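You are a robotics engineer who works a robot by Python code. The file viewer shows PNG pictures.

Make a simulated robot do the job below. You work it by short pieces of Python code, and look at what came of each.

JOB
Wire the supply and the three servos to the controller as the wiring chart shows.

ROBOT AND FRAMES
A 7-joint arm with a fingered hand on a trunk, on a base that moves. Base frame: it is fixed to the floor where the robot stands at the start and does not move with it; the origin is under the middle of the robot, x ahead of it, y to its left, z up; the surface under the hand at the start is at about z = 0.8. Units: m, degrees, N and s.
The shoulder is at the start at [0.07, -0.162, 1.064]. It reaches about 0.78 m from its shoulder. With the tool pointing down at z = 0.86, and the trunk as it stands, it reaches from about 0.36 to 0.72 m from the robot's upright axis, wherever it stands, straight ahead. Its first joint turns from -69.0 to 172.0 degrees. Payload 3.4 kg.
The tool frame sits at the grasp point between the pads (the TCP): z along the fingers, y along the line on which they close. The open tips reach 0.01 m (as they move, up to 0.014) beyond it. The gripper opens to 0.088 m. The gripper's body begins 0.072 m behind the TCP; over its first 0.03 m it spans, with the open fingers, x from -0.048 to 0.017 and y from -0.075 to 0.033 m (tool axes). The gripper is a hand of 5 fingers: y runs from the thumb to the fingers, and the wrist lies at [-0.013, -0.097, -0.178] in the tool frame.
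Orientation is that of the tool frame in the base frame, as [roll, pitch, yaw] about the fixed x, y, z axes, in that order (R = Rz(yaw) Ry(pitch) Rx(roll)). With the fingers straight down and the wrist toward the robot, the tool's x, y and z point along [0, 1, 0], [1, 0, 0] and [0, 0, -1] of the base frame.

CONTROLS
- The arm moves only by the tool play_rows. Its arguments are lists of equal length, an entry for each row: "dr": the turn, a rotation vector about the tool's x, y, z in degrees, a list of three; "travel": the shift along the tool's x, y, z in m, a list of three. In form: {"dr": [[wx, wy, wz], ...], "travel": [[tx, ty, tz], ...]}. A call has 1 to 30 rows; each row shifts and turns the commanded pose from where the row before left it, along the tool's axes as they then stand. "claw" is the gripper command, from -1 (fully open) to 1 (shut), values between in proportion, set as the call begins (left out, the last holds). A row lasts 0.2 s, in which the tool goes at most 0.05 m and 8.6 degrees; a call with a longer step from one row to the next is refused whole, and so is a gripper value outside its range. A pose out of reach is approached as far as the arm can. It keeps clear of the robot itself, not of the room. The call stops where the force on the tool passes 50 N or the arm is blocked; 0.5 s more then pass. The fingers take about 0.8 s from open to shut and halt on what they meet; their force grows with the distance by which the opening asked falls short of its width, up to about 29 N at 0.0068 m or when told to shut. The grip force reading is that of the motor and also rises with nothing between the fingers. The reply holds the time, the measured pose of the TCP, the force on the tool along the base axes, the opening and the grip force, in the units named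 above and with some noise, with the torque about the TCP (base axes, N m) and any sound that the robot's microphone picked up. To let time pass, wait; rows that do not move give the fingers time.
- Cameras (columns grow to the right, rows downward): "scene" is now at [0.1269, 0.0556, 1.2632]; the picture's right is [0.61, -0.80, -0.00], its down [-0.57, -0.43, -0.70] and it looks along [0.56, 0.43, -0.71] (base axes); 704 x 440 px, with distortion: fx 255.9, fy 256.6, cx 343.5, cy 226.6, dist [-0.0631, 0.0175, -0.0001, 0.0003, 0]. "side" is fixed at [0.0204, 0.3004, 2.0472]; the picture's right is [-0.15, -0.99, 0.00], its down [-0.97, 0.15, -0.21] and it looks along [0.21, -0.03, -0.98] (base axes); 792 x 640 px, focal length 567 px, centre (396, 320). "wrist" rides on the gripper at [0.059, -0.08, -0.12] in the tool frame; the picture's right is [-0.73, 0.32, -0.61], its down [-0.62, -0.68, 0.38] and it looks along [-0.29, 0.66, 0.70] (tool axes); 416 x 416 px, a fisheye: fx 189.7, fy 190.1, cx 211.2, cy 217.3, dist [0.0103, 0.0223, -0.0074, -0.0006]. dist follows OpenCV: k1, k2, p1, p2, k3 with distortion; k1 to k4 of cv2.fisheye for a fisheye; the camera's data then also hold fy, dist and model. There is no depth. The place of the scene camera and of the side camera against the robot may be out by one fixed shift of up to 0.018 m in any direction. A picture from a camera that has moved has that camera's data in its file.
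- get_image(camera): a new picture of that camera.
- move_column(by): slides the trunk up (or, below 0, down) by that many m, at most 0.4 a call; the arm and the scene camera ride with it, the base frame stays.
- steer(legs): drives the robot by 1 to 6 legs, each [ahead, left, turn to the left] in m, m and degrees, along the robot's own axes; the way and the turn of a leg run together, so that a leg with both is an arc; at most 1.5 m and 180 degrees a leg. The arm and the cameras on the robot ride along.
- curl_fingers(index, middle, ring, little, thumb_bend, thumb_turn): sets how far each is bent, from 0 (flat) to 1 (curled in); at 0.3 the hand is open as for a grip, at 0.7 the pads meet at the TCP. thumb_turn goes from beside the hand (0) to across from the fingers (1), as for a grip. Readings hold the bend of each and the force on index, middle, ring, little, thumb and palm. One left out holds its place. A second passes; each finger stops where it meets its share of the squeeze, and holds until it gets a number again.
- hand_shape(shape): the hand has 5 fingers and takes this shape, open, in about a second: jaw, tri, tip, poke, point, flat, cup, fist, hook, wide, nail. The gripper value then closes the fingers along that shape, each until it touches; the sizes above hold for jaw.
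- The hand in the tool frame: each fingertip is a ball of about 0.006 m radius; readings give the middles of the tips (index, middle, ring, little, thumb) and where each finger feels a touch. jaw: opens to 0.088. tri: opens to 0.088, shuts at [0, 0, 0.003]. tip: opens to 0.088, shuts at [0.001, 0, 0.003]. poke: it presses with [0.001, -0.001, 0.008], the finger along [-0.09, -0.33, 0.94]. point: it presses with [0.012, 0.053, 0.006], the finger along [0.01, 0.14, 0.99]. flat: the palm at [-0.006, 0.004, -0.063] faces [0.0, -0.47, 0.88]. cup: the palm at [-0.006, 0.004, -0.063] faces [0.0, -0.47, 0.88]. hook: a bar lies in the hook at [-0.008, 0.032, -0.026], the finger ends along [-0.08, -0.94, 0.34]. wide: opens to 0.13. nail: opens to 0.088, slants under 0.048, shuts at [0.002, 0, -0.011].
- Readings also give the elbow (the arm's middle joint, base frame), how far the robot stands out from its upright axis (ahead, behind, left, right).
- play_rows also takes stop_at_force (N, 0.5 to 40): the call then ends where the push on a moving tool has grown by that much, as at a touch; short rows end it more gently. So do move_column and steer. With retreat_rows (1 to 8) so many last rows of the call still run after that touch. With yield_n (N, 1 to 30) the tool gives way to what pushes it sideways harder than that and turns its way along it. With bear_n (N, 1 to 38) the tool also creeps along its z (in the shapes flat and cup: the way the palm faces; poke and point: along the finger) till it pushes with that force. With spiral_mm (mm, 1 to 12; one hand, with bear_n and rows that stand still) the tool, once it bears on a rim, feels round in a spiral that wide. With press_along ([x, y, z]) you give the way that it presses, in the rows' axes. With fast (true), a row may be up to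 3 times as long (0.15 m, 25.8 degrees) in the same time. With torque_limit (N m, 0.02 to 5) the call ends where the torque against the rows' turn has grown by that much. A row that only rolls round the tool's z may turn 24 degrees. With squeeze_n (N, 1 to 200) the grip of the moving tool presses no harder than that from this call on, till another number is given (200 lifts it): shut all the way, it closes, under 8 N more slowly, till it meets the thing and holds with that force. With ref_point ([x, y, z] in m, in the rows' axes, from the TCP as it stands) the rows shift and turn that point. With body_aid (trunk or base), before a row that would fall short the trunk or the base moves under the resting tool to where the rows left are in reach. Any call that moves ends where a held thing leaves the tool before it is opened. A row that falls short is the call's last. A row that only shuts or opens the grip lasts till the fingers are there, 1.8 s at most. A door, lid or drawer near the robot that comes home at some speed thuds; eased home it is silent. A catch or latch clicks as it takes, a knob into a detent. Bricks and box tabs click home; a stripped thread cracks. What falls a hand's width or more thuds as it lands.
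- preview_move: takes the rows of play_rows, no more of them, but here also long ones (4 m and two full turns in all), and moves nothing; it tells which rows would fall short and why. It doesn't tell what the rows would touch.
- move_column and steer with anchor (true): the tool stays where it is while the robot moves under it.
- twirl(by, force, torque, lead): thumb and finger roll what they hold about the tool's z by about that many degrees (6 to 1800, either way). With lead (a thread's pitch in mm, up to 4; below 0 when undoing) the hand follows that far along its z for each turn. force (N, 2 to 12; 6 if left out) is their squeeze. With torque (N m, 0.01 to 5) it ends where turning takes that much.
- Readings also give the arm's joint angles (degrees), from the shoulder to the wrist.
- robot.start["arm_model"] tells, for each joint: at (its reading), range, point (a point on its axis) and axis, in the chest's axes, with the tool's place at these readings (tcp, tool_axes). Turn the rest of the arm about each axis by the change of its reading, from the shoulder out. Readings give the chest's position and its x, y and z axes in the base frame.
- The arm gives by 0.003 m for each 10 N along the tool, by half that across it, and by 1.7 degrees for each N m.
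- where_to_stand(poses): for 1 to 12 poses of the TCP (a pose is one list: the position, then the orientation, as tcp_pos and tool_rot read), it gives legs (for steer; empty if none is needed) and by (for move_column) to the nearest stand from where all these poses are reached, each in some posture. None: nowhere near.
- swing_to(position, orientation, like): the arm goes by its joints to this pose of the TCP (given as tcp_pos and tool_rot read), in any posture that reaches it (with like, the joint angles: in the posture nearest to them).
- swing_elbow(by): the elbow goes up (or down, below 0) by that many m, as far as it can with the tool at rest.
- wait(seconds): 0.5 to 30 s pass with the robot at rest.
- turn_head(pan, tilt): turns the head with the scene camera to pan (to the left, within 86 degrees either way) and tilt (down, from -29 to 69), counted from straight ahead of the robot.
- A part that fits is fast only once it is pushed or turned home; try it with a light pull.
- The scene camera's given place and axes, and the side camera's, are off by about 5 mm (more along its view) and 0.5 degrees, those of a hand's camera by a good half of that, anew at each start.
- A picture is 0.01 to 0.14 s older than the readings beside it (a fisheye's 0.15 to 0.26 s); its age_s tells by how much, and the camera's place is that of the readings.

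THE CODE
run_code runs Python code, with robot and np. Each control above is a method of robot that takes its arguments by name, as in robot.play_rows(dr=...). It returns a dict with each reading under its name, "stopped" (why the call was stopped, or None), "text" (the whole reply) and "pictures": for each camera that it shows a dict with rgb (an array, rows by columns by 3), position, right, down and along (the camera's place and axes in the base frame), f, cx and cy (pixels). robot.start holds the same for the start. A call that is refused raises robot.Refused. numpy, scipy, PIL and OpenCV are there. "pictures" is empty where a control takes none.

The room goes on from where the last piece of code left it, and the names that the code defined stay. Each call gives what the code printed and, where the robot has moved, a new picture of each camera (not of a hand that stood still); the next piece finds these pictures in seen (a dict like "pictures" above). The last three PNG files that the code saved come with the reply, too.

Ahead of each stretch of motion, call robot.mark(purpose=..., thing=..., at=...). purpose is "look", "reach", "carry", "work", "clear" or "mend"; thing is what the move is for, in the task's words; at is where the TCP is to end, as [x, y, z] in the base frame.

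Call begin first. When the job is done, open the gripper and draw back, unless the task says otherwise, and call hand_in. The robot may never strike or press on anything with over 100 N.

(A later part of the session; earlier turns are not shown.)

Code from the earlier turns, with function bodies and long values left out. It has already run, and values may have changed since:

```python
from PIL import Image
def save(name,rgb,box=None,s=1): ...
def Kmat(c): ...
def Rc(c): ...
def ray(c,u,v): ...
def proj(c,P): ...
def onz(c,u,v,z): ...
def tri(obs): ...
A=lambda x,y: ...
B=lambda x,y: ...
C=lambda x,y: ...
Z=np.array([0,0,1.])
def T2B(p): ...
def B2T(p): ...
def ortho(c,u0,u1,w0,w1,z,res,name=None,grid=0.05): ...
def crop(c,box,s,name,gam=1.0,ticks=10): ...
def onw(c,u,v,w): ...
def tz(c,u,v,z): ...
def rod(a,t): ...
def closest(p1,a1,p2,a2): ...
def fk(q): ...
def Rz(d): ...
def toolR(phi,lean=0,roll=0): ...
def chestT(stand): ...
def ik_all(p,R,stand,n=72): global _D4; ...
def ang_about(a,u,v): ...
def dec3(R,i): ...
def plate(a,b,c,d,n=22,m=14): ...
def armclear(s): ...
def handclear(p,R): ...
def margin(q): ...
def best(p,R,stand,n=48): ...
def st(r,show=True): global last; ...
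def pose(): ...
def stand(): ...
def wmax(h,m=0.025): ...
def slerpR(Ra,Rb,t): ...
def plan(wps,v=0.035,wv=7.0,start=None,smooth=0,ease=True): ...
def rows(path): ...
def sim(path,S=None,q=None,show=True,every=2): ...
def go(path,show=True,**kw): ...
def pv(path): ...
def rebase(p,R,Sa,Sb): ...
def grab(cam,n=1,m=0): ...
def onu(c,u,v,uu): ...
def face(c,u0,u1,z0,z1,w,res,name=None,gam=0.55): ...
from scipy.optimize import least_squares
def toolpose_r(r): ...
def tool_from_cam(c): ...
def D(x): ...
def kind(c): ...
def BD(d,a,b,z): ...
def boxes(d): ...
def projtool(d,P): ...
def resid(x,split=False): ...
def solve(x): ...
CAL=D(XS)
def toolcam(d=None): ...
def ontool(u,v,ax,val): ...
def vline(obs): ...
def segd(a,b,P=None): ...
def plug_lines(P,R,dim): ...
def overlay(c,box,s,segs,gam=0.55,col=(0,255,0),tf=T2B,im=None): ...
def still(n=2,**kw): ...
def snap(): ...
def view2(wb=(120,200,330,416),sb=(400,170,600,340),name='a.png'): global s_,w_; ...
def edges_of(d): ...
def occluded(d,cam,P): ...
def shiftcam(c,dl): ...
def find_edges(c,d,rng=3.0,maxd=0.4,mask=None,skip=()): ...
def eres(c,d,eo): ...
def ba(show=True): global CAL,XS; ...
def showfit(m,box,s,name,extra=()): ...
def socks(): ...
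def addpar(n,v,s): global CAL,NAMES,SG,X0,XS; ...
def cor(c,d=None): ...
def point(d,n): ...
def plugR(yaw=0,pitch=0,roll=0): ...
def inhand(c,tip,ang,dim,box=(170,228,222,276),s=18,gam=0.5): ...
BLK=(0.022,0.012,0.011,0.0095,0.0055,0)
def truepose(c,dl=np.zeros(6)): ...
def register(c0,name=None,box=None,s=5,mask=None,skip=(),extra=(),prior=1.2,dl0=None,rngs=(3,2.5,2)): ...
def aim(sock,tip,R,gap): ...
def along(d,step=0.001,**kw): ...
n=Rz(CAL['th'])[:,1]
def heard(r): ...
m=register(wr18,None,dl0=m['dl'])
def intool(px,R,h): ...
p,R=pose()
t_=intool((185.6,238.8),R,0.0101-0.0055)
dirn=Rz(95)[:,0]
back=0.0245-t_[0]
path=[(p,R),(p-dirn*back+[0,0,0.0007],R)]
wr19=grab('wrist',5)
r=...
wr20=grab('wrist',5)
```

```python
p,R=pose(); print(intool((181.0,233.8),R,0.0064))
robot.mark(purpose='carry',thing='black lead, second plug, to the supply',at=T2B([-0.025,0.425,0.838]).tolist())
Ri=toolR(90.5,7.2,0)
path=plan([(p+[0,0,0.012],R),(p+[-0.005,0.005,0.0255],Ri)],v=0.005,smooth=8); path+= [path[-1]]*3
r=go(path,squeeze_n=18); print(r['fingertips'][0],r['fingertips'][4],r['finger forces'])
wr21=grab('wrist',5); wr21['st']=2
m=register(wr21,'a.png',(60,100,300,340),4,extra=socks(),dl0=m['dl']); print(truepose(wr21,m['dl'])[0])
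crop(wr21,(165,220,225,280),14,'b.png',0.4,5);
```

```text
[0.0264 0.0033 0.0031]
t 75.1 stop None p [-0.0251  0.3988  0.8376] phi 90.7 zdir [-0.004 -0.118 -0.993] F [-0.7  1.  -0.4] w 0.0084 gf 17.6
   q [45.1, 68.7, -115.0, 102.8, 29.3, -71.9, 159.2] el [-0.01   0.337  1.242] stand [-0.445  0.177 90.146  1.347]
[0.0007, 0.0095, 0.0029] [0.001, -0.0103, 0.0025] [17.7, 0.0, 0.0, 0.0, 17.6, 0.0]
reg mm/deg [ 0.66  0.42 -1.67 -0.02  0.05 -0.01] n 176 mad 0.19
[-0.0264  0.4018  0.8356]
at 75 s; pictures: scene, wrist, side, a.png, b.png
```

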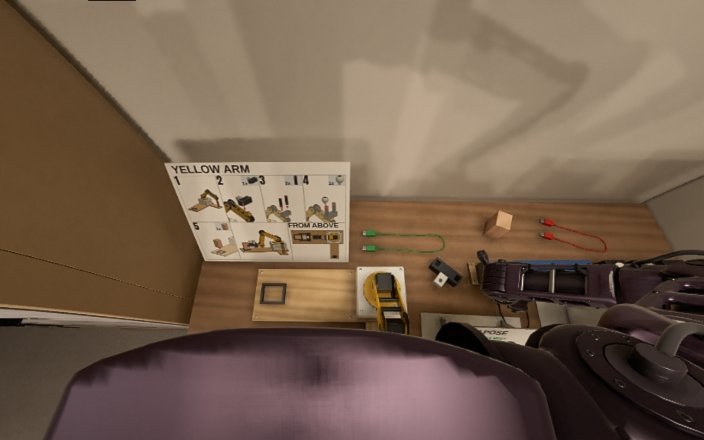

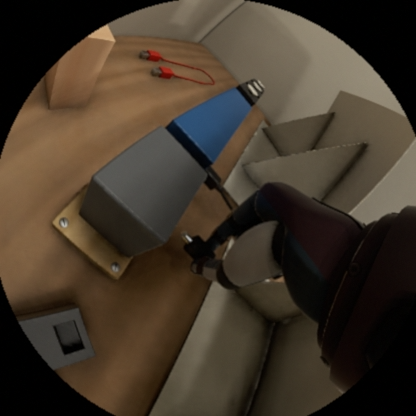

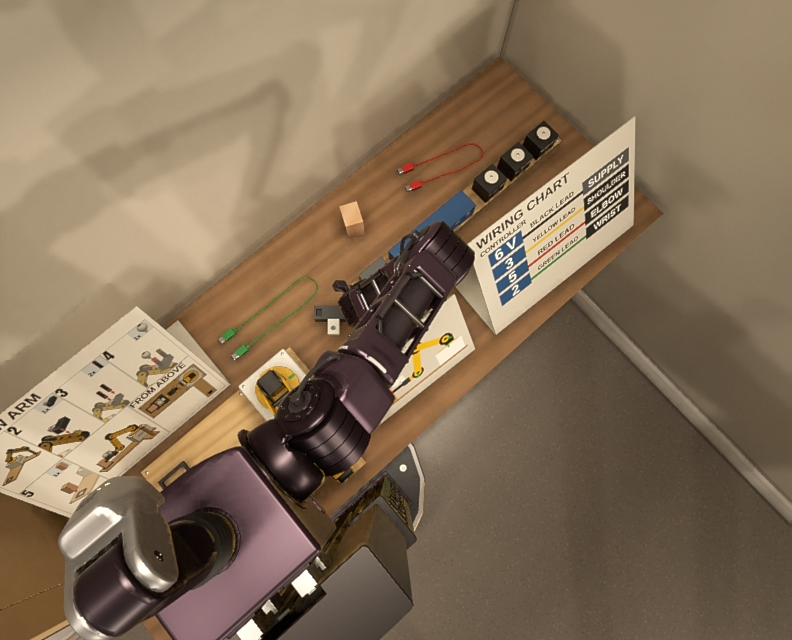

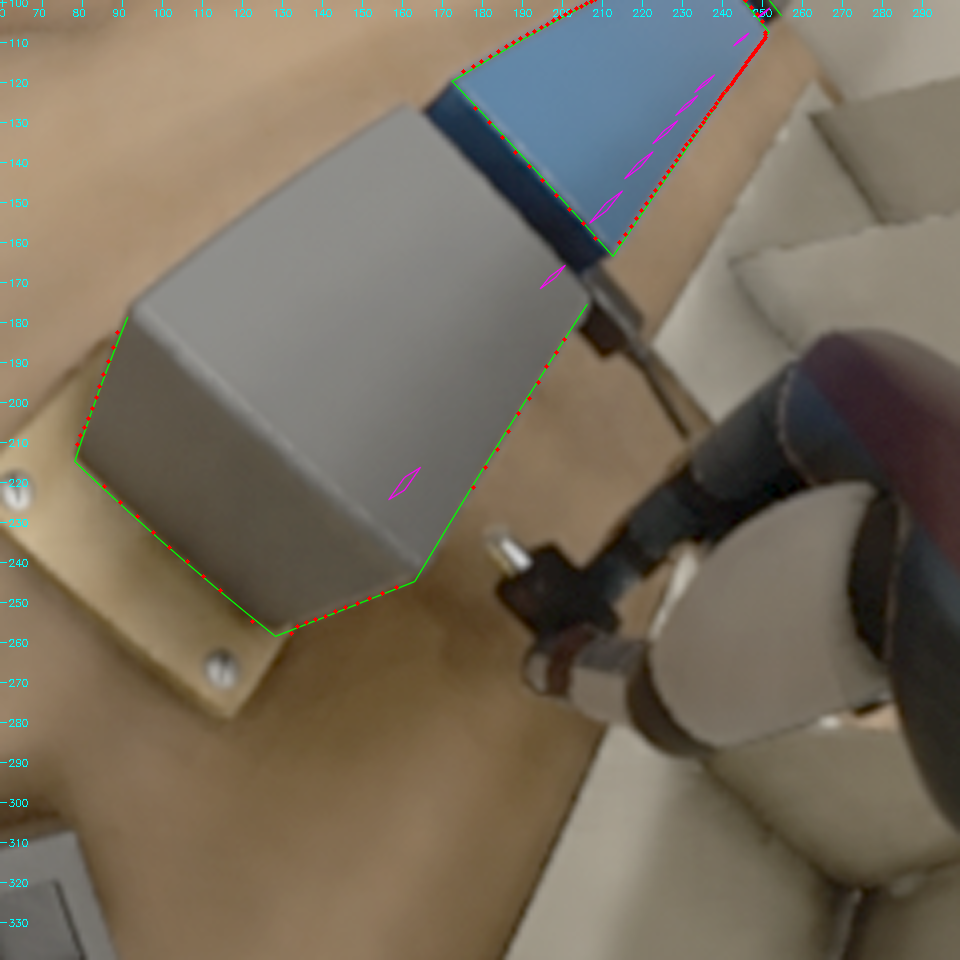

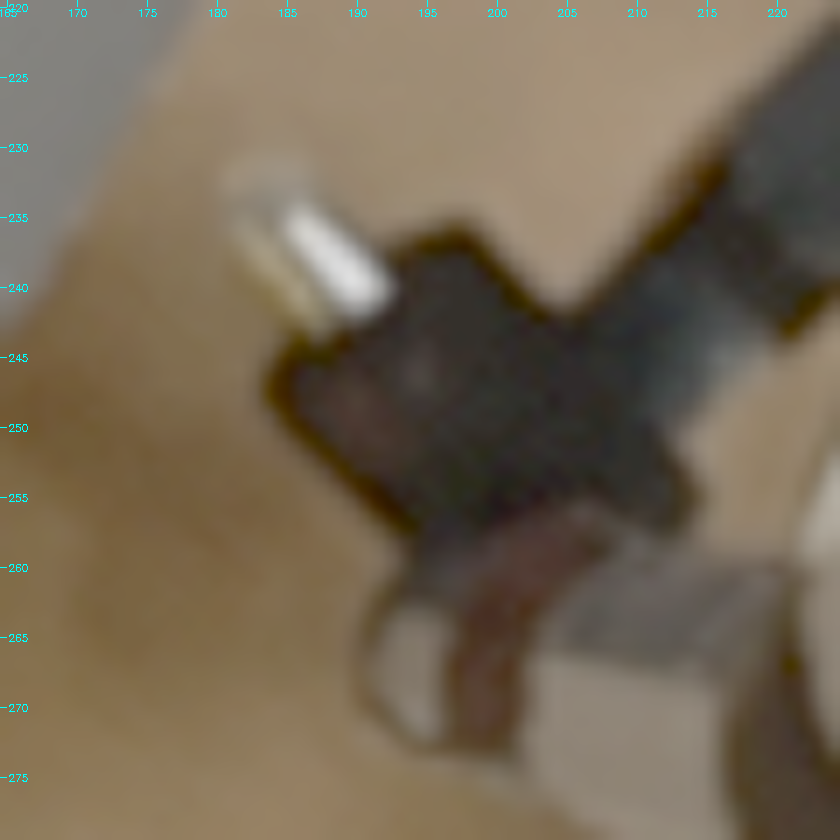

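```python
def fitplug(obs,dim,tip0,ang0,sig_tip=(.005,.005,.001),sig_ang=(20,10,4),show=True):
    "obs: list of (point in plug axes from the body's middle, pixel)"
    t=toolcam(); Q=np.array([o[0] for o in obs],float); M=np.array([o[1] for o in obs],float); x0=np.r_[tip0,ang0]; sg=np.r_[sig_tip,sig_ang]
    def f(x):
        Rp=plugR(*x[3:]); P=x[:3]+(Q-[dim[0]/2+dim[3],0,0])@Rp.T; return np.r_[((proj(t,P)-M)/0.5).ravel(),(x-x0)/sg]
    s=least_squares(f,x0,x_scale=sg); e=np.sqrt(np.diag(np.linalg.inv(s.jac.T@s.jac)))
    if show: print('tip',s.x[:3],'ang',s.x[3:].round(1),'+-',(e*[1e3,1e3,1e3,1,1,1]).round(1),'res',(s.fun[:-6]*0.5).round(1))
    return s.x[:3],s.x[3:]
L,Wd,H=0.0105,0.0055,0.005
ob=lambda a,b,c,d:[((0.0205,0,0),a),((L,-Wd,H),b),((L,Wd,-H),c),((-L,-Wd,H),d)]
fitplug(ob((178.9,239),(194,238.4),(182.3,252.3),(214.7,254.3)),BLK,(0.025,0,0.0056),(0,0,0))
tip2,ang2=fitplug(ob((183,232.5),(197,235),(183.4,247.3),(214,254)),BLK,(0.025,0,0.0033),(0,7,0),sig_tip=(.005,.005,.002))
w_=grab('wrist',4)
Image.fromarray(np.hstack([inhand(wr21,tip2,ang2,BLK,box=(170,222,222,272),gam=0.4),inhand(w_,tip2,ang2,BLK,box=(170,222,222,272),gam=0.4)])).save('a.png'); print(last.get('touch'))
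```

```text
tip [0.0257 0.0002 0.0056] ang [ 3.8 -5.6 -1.7] +- [0.4 0.7 1.  2.2 3.  3.6] res [-0.4 -0.7  0.2  0.4  0.5  0.6 -0.3 -0.2]
tip [0.0261 0.0053 0.0031] ang [10.7  2.9  0.5] +- [0.6 1.2 1.8 2.3 3.  3.7] res [-0.6 -0.3  0.5  0.4  0.2  0.  -0.2 -0.1]
[[0.0009, 0.0083, 0.0025], None, None, None, [0.001, -0.0061, 0.0035]]
at 75 s; pictures: a.png
```

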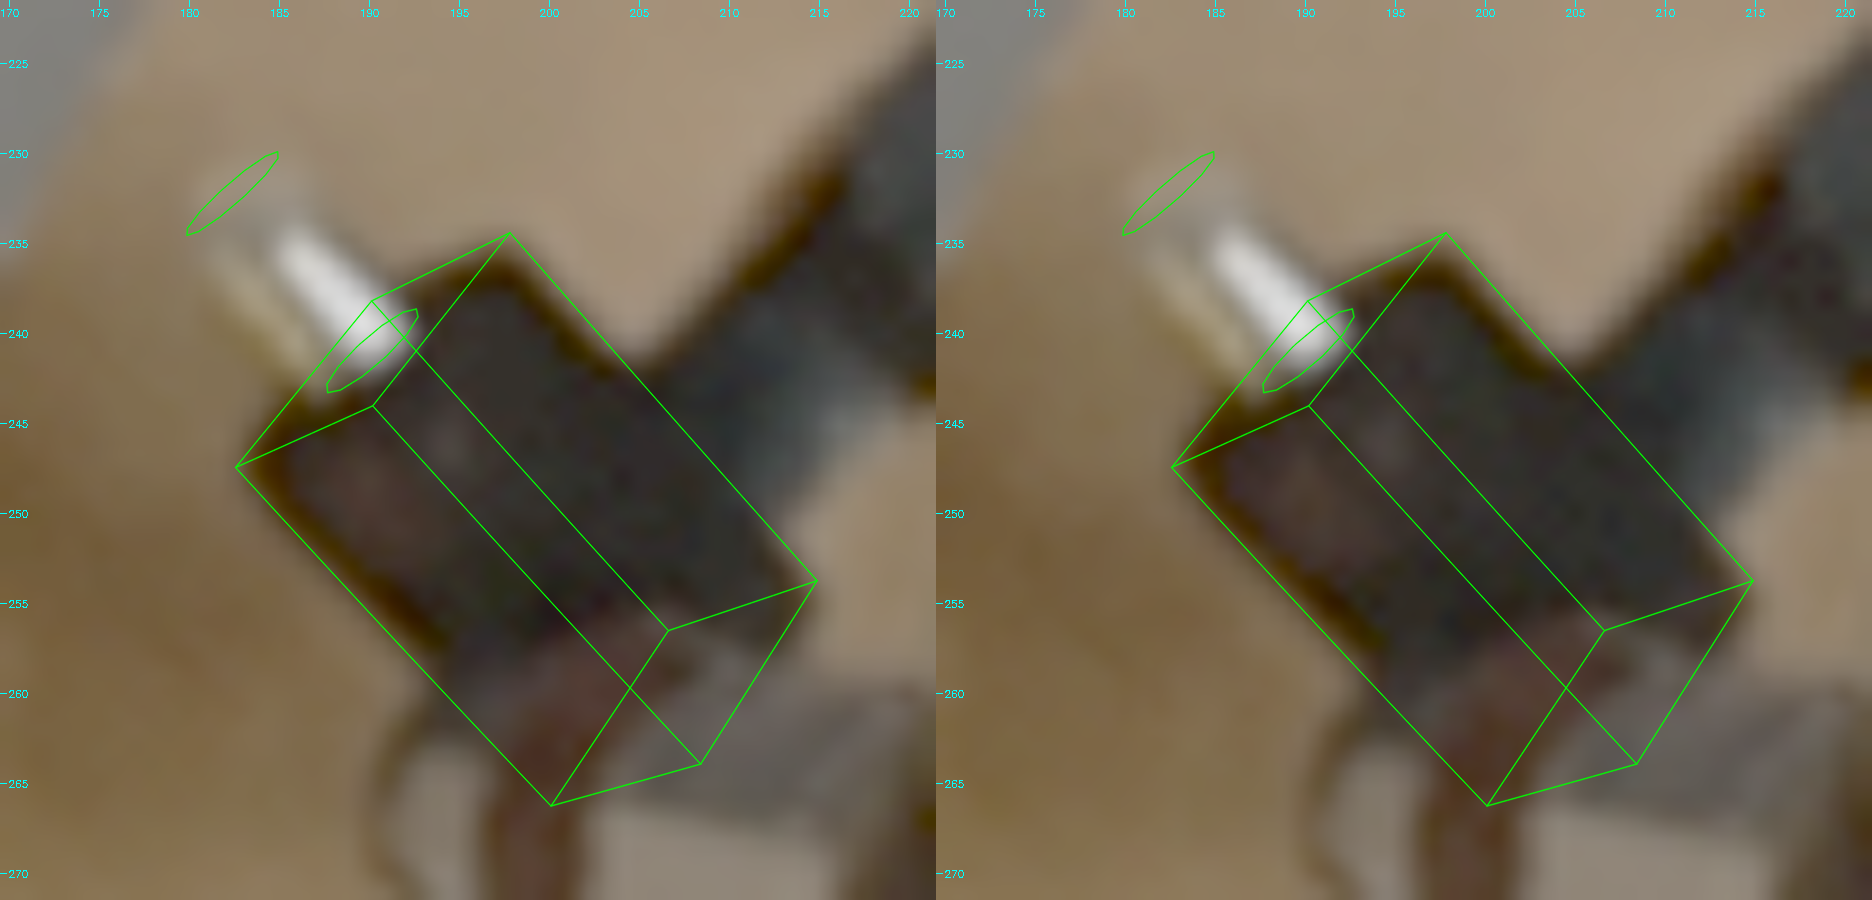

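```python
def Rins(ang):
    "tool orientation that lays the held plug along the socket's axis"
    return Rz(90+CAL['th'])@plugR(*ang).T
BIAS=np.array([0.0012,0,0.0012])
tip2=ontool(183,232.5,2,0.0022); print(tip2)
Ri=Rins((7.5,7.5,0)); print(Ri)
p,R=truepose(wr21,m['dl']); tg=aim('sup',tip2,Ri,0.005)+BIAS; print(p,tg,handclear(tg,Ri))
robot.mark(purpose='work',thing='black lead into the supply',at=T2B(tg+n*0.012).tolist())
path=plan([(tg,Ri)],start=(p,R),v=0.005,wv=3)+[(tg+n*0.002*k,Ri) for k in range(1,6)]
r=go(path,stop_at_force=3,squeeze_n=22); print(heard(r),r['fingertips'][0],r['fingertips'][4])
wr22=grab('wrist',4); wr22['st']=2
m=register(wr22,'a.png',(100,150,260,320),6,extra=socks(),dl0=m['dl']); p,R=truepose(wr22,m['dl']); print(p,'tip-socket',(p+R@tip2-point(CAL,'sup'))*1000)
```

```text
[0.0258 0.0049 0.0022]
[[-0.1394  0.9902  0.0012]
 [ 0.9817  0.1383 -0.1305]
 [-0.1294 -0.017  -0.9914]]
[-0.0264  0.4018  0.8356] [-0.0273  0.4169  0.8365] 0.03777315377866082
t 77.7 stop stopped in row 10: the force on the tool changed by as much as was asked; the commanded pose now lies on the row's line, as far along as the tool got p [-0.0255  0.4202  0.8373] phi 98.0 zdir [ 0.006 -0.129 -0.992] F [-0.2 -1.5  0.7] w 0.0079 gf 21.8
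   q [46.3, 68.1, -114.9, 101.8, 26.6, -70.8, 153.0] el [-0.009  0.34   1.241] stand [-0.445  0.177 90.151  1.347]
clock: 77.7
tcp_pos: [0.3416, 0.2461, 0.8373]
tool_rot: [-179.3, 7.4, 40.3]
wrist_force: [-1.4, -0.6, 0.7]
wrist_torque: [-0.03, -0.01, -0.02]
width: 0.0079
finger_force: 21.8
shape: tip
bend: [0.66, 1.0, 1.0, 1.0, 0.67, 1.0]
finger forces: [21.3, 0.0, 0.1, 0.1, 21.8, 0.0]
fingertips: [[0.0007, 0.0095, 0.0029], [-0.007, -0.002, -0.0504], [-0.0215, -0.0038, -0.0549], [-0.0303, -0.0044, -0.0585], [-0.0012, -0.01, 0.0024]]
touch: [[0.0009, 0.0081, 0.0033], -, -, -, [0.0001, -0.0062, 0.0027]]
joint angles: [46.3, 68.1, -114.9, 101.8, 26.6, -70.8, 153.0]
elbow: [0.2827, 0.1894, 1.2406]
joints allow a turn about the tool's z of: [50.0, -80.0]
trunk travel left (down, up): [-0.833, 0.107]
robot x, y, heading: [-0.0904, 0.4697, 32.4]
stands out: [0.324, 0.261, 0.261, 0.51]
chest position: [-0.0885, 0.4709, 1.3471]
chest axes: [[0.8439, 0.5366, 0.0003], [-0.5366, 0.8439, 0.0022], [0.0009, -0.0021, 1.0]]
head pan, tilt: [0.0, 65.9]
stopped in row 10: the force on the tool changed by as much as was asked; the commanded pose now lies on the row's line, as far along as the tool got
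[] [0.0007, 0.0095, 0.0029] [-0.0012, -0.01, 0.0024]
reg mm/deg [ 0.77  0.33 -3.5   0.04 -0.33 -0.04] n 163 mad 0.32
[-0.0259  0.4217  0.8333] tip-socket [ 2.6652 -0.2261 -1.9365]
at 78 s; pictures: scene, wrist, side, a.png
```

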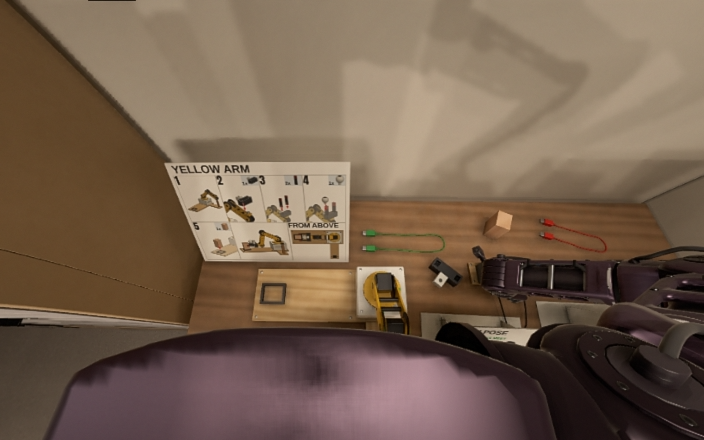

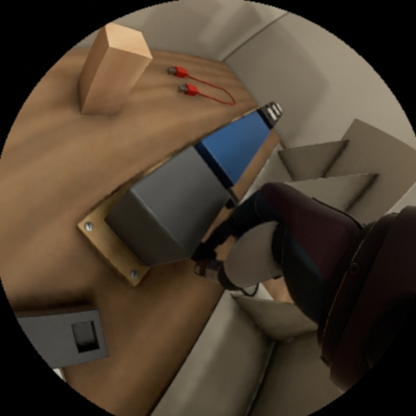

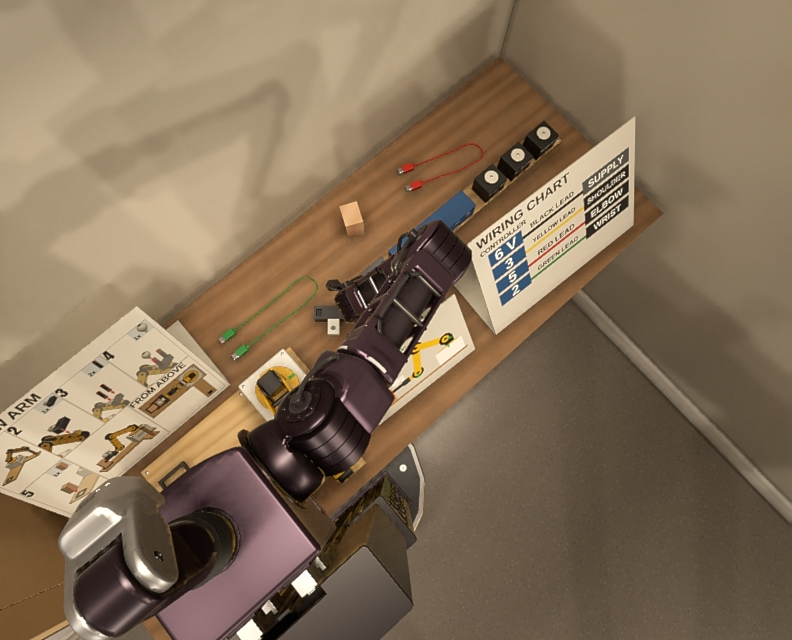

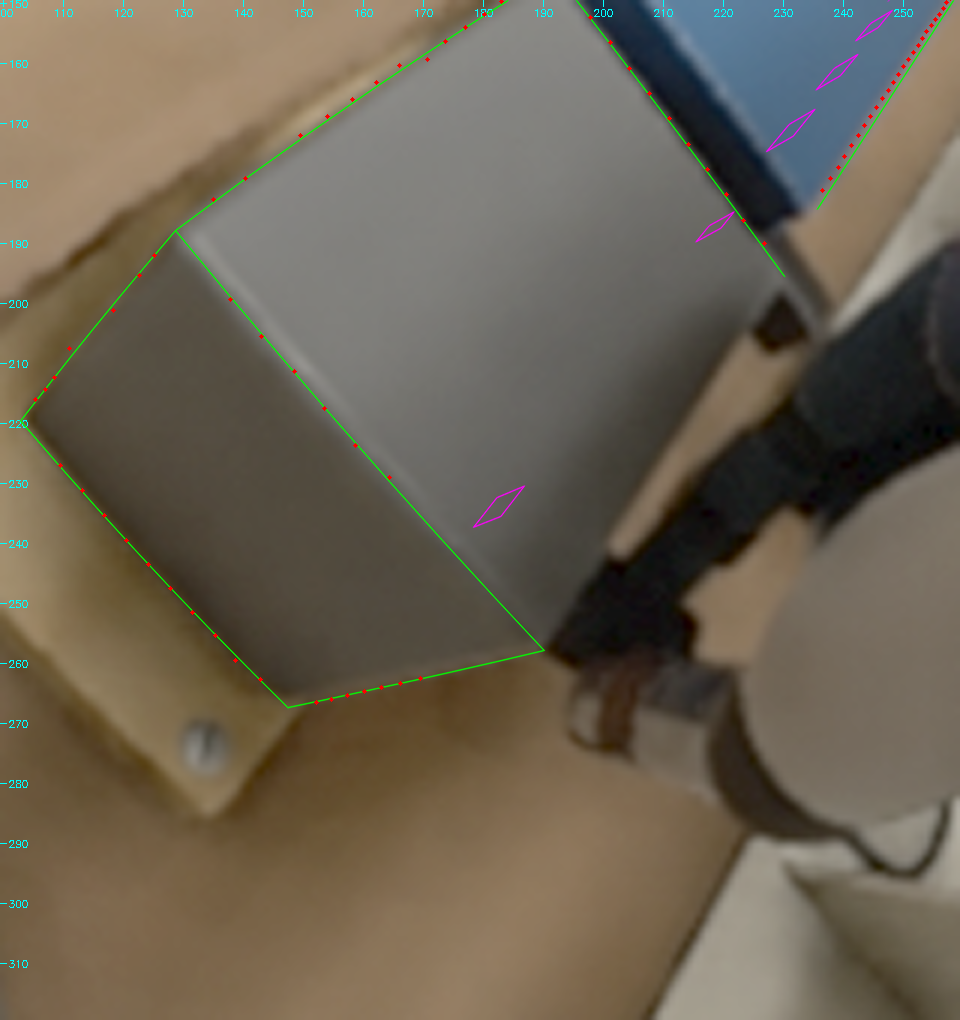

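```python
pre=pose()[0]; pa=(pose()[1].T@n).round(4).tolist()
r=still(5,bear_n=13,press_along=pa,spiral_mm=4); print(heard(r),[l for l in r['text'].split('\n') if 'went' in l],(pose()[0]-pre)*1000,r['fingertips'][0],r['fingertips'][4])
wr23=grab('wrist',4); wr23['st']=2
m=register(wr23,'a.png',(100,150,260,320),6,extra=socks(),dl0=m['dl']); p,R=truepose(wr23,m['dl']); print(p,'tip-socket',(p+R@tip2-point(CAL,'sup'))*1000)
```

```text
t 94.8 stop None p [-0.0223  0.4242  0.8377] phi 96.4 zdir [ 0.005 -0.152 -0.988] F [-2.3 -2.8 -3.3] w 0.0072 gf 22.3
   q [45.0, 68.1, -111.1, 100.6, 29.6, -71.8, 150.0] el [-0.014  0.341  1.242] stand [-0.446  0.177 90.166  1.347]
[] ['the tool went since the first touch: [0.0037, 0.0003, 0.0021]'] [3.1789 3.9057 0.4   ] [0.0007, 0.0095, 0.0029] [0.0008, -0.0107, 0.0032]
reg mm/deg [ 0.35 -1.17 -1.02  0.01  0.28  0.16] n 180 mad 0.11
[-0.0246  0.4249  0.8387] tip-socket [4.575  2.7747 2.8165]
at 95 s; pictures: scene, wrist, side, a.png
```

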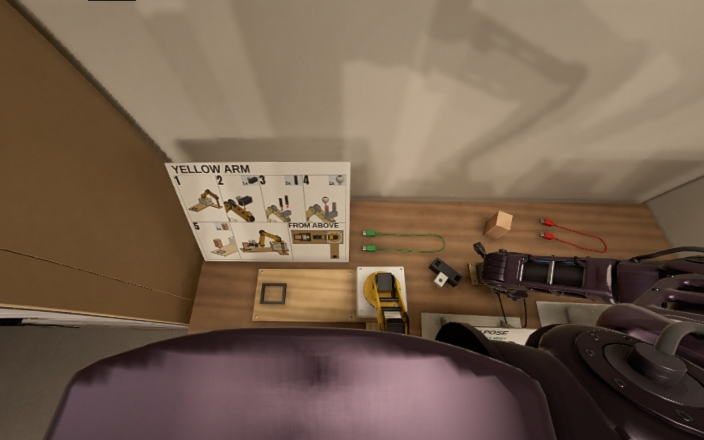

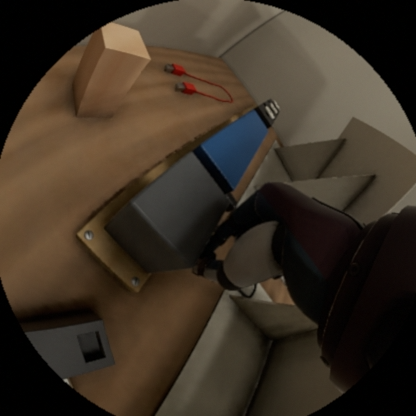

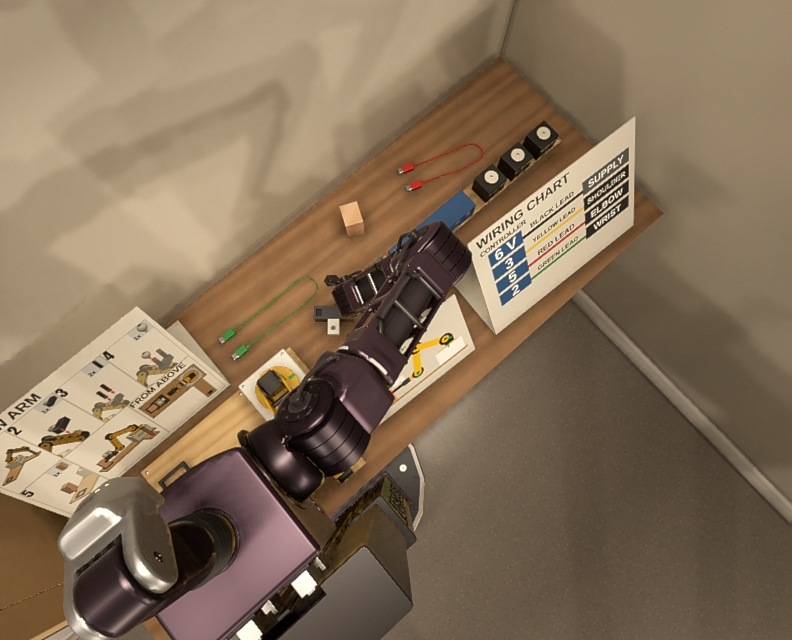

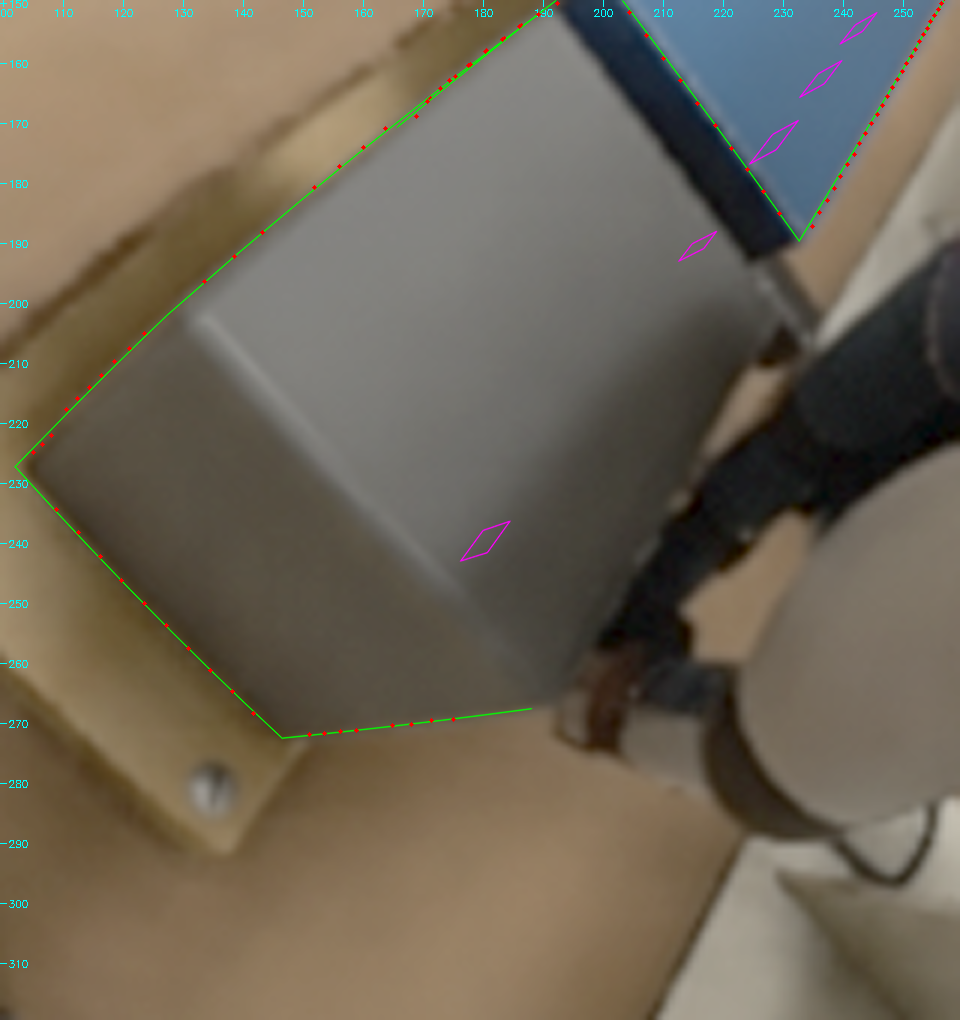

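```python
p,R=pose(); pre=p.copy()
p1=p+[-0.002,0,-0.002]
r=go([(p,R),(p1,R),(p1,R),(p1,R),(p1,R)]); print(B2T(r['mean force']),r['wrist_torque'],(pose()[0]-pre)*1000)
r=along(0.010,step=0.0015,stop_at_force=11); print(heard(r),(pose()[0]-pre)*1000,r['wrist_torque'],r['fingertips'][0],r['fingertips'][4],r.get('touch'),r['finger forces'])
wr24=grab('wrist',4); wr24['st']=2
m=register(wr24,'a.png',(140,190,260,300),9,extra=socks(),dl0=m['dl']); p,R=truepose(wr24,m['dl']); print(p,'tip-socket',(p+R@tip2-point(CAL,'sup'))*1000)
Image.fromarray(np.hstack([crop(c,(185,228,230,278),10,None,0.35,5) for c in (wr21,wr22,wr23,wr24)])).save('b.png')
```

```text
t 95.7 stop None p [-0.0238  0.4248  0.8387] phi 96.4 zdir [ 0.006 -0.151 -0.988] F [ 0.6 -3.   0.5] w 0.0072 gf 21.6
   q [44.8, 67.8, -111.1, 100.4, 29.6, -71.9, 150.2] el [-0.013  0.343  1.238] stand [-0.445  0.177 90.141  1.347]
[-0.0248 -2.7527 -0.02  ] [-0.02, -0.02, -0.01] [-1.4593  0.6859  1.    ]
t 98.0 stop stopped in row 7: the force on the tool changed by as much as was asked; the commanded pose now lies on the row's line, as far along as the tool got p [-0.0232  0.4263  0.8367] phi 96.3 zdir [ 0.011 -0.16  -0.987] F [ 0.6 -8.3  0.2] w 0.0072 gf 21.9
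   q [44.7, 67.3, -110.6, 99.6, 30.5, -72.3, 149.4] el [-0.012  0.344  1.238] stand [-0.445  0.176 90.166  1.346]
clock: 98.0
tcp_pos: [0.3479, 0.2474, 0.8367]
tool_rot: [-179.6, 9.2, 38.6]
wrist_force: [-6.7, -4.9, 0.2]
wrist_torque: [0.03, 0.0, -0.05]
width: 0.0072
finger_force: 21.9
shape: tip
bend: [0.66, 1.0, 1.0, 1.0, 0.67, 1.0]
finger forces: [20.3, 0.1, 0.1, 0.0, 20.8, 0.2]
fingertips: [[0.0007, 0.0095, 0.0029], [-0.007, -0.002, -0.0504], [-0.0215, -0.0038, -0.0549], [-0.0303, -0.0044, -0.0585], [0.0, -0.0094, 0.002]]
touch: [[0.0004, 0.0071, 0.0027], -, -, -, [-0.0008, -0.0067, 0.0025]]
joint angles: [44.7, 67.3, -110.6, 99.6, 30.5, -72.3, 149.4]
elbow: [0.2841, 0.1936, 1.2379]
joints allow a turn about the tool's z of: [60.0, -90.0]
trunk travel left (down, up): [-0.833, 0.107]
robot x, y, heading: [-0.0904, 0.4697, 32.4]
stands out: [0.336, 0.261, 0.261, 0.507]
chest position: [-0.0886, 0.4704, 1.3463]
chest axes: [[0.8437, 0.5368, 0.0016], [-0.5368, 0.8437, 0.0024], [-0.0001, -0.0029, 1.0]]
head pan, tilt: [0.0, 65.9]
stopped in row 7: the force on the tool changed by as much as was asked; the commanded pose now lies on the row's line, as far along as the tool got
[] [-0.9113  2.1141 -1.    ] [0.03, 0.0, -0.05] [0.0007, 0.0095, 0.0029] [0.0, -0.0094, 0.002] [[0.0004, 0.0071, 0.0027], None, None, None, [-0.0008, -0.0067, 0.0025]] [20.3, 0.1, 0.1, 0.0, 20.8, 0.2]
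reg mm/deg [ 1.83 -1.25 -2.93 -0.01 -0.18  0.08] n 158 mad 0.22
[-0.0242  0.4259  0.8337] tip-socket [ 5.181   3.7739 -2.3545]
at 98 s; pictures: scene, wrist, side, a.png, b.png
```

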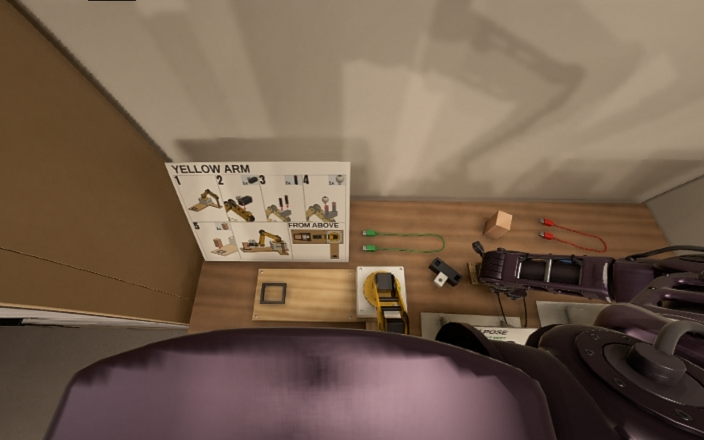

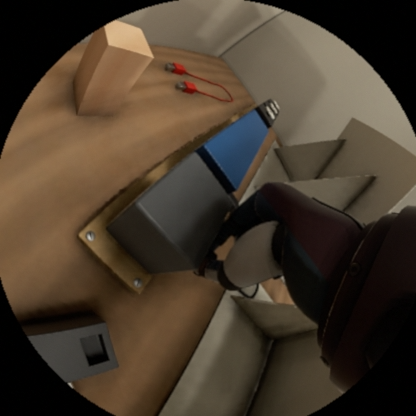

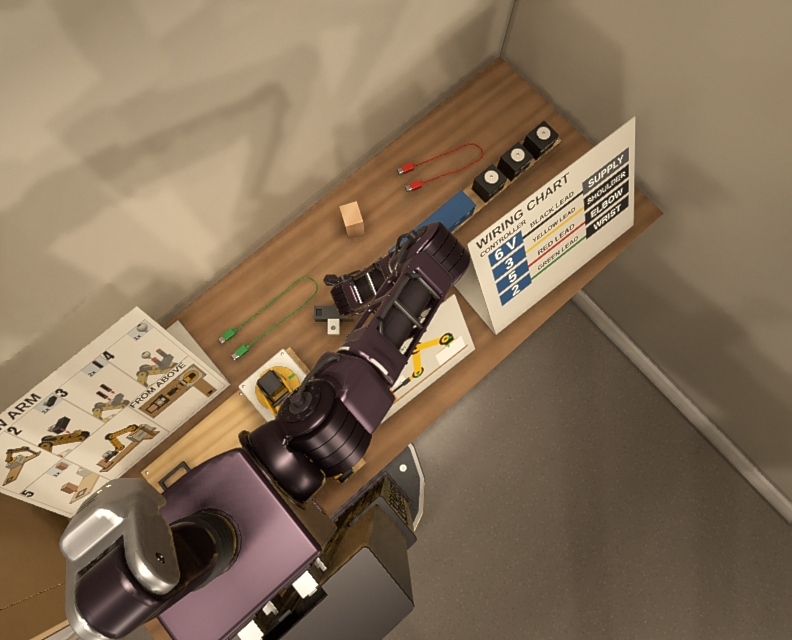

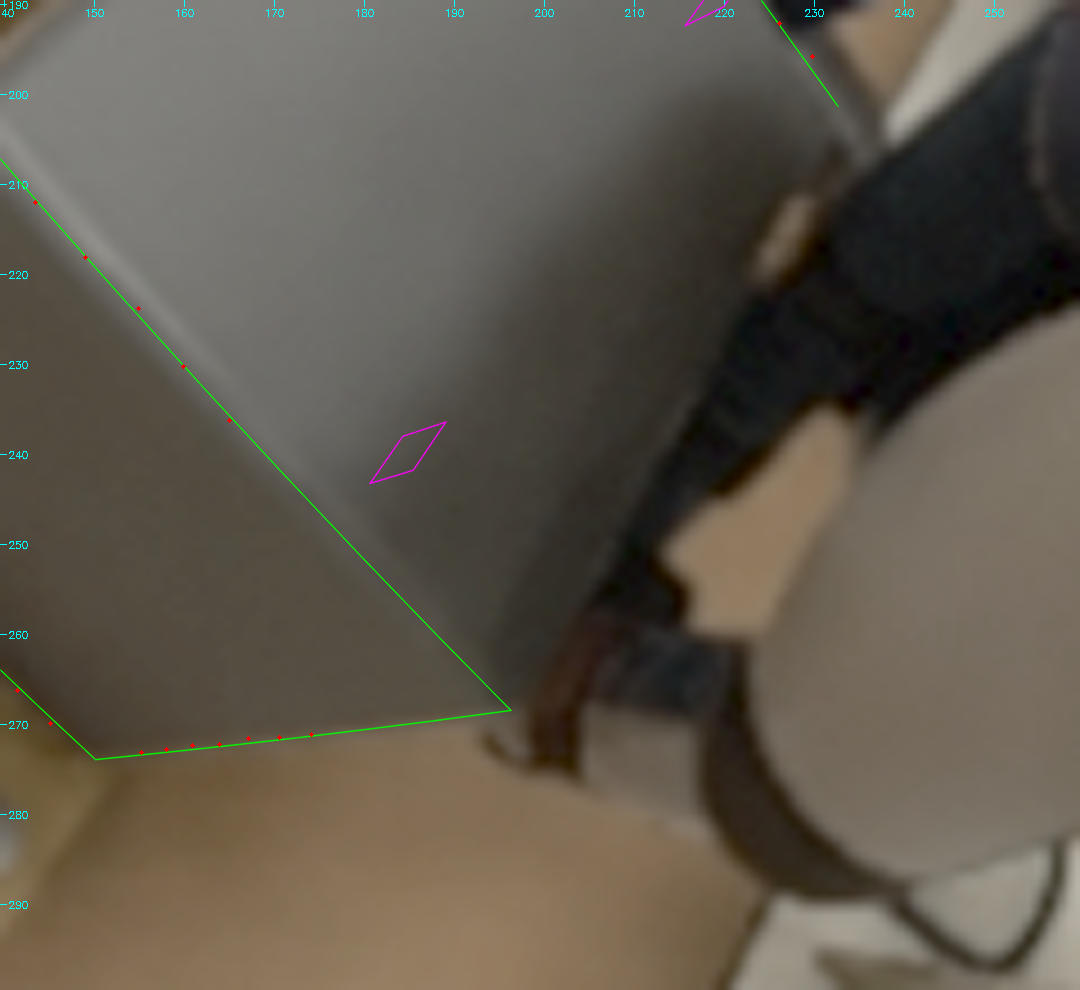

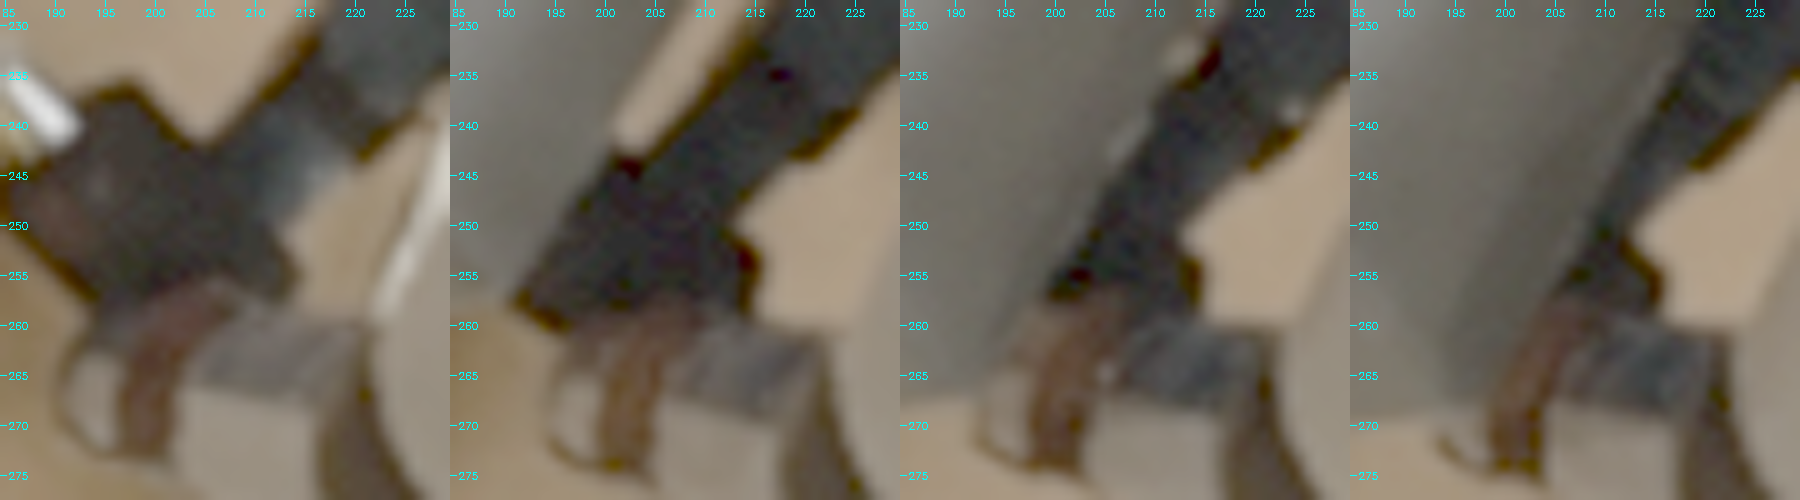

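```python
robot.mark(purpose='mend',thing='black lead into the supply',at=T2B(pose()[0]-n*0.022).tolist())
p,R=pose()
path=[(p-n*d,R) for d in (0,0.003,0.007,0.012,0.018,0.024,0.028,0.028,0.028)]
r=go(path); print(heard(r),r['fingertips'][0],r['fingertips'][4],r.get('touch'))
wr25=grab('wrist',5); wr25['st']=2
m=register(wr25,'a.png',(60,100,300,340),4,extra=socks(),dl0=m['dl']); print(truepose(wr25,m['dl'])[0])
Image.fromarray(np.hstack([inhand(wr25,tip2,(7.5,7.5,0),BLK,box=(168,222,222,274),gam=0.4,s=16),crop(wr25,(168,222,222,274),16,None,0.4,5)])).save('b.png')
```

```text
t 99.7 stop None p [-0.0236  0.4013  0.8365] phi 96.5 zdir [ 0.012 -0.153 -0.988] F [-0.5 -0.6 -0.2] w 0.0072 gf 21.8
   q [41.8, 69.5, -111.2, 103.2, 26.2, -72.3, 153.1] el [-0.008  0.329  1.242] stand [-0.445  0.179 90.146  1.346]
[] [0.0007, 0.0095, 0.0029] [0.0063, -0.0102, 0.0022] [[0.0018, 0.0074, 0.0029], None, None, None, [0.0052, -0.006, 0.0029]]
reg mm/deg [ 1.46  0.42 -4.51  0.13 -0.22 -0.  ] n 196 mad 0.32
[-0.0248  0.4026  0.8339]
at 100 s; pictures: scene, wrist, side, a.png, b.png
```

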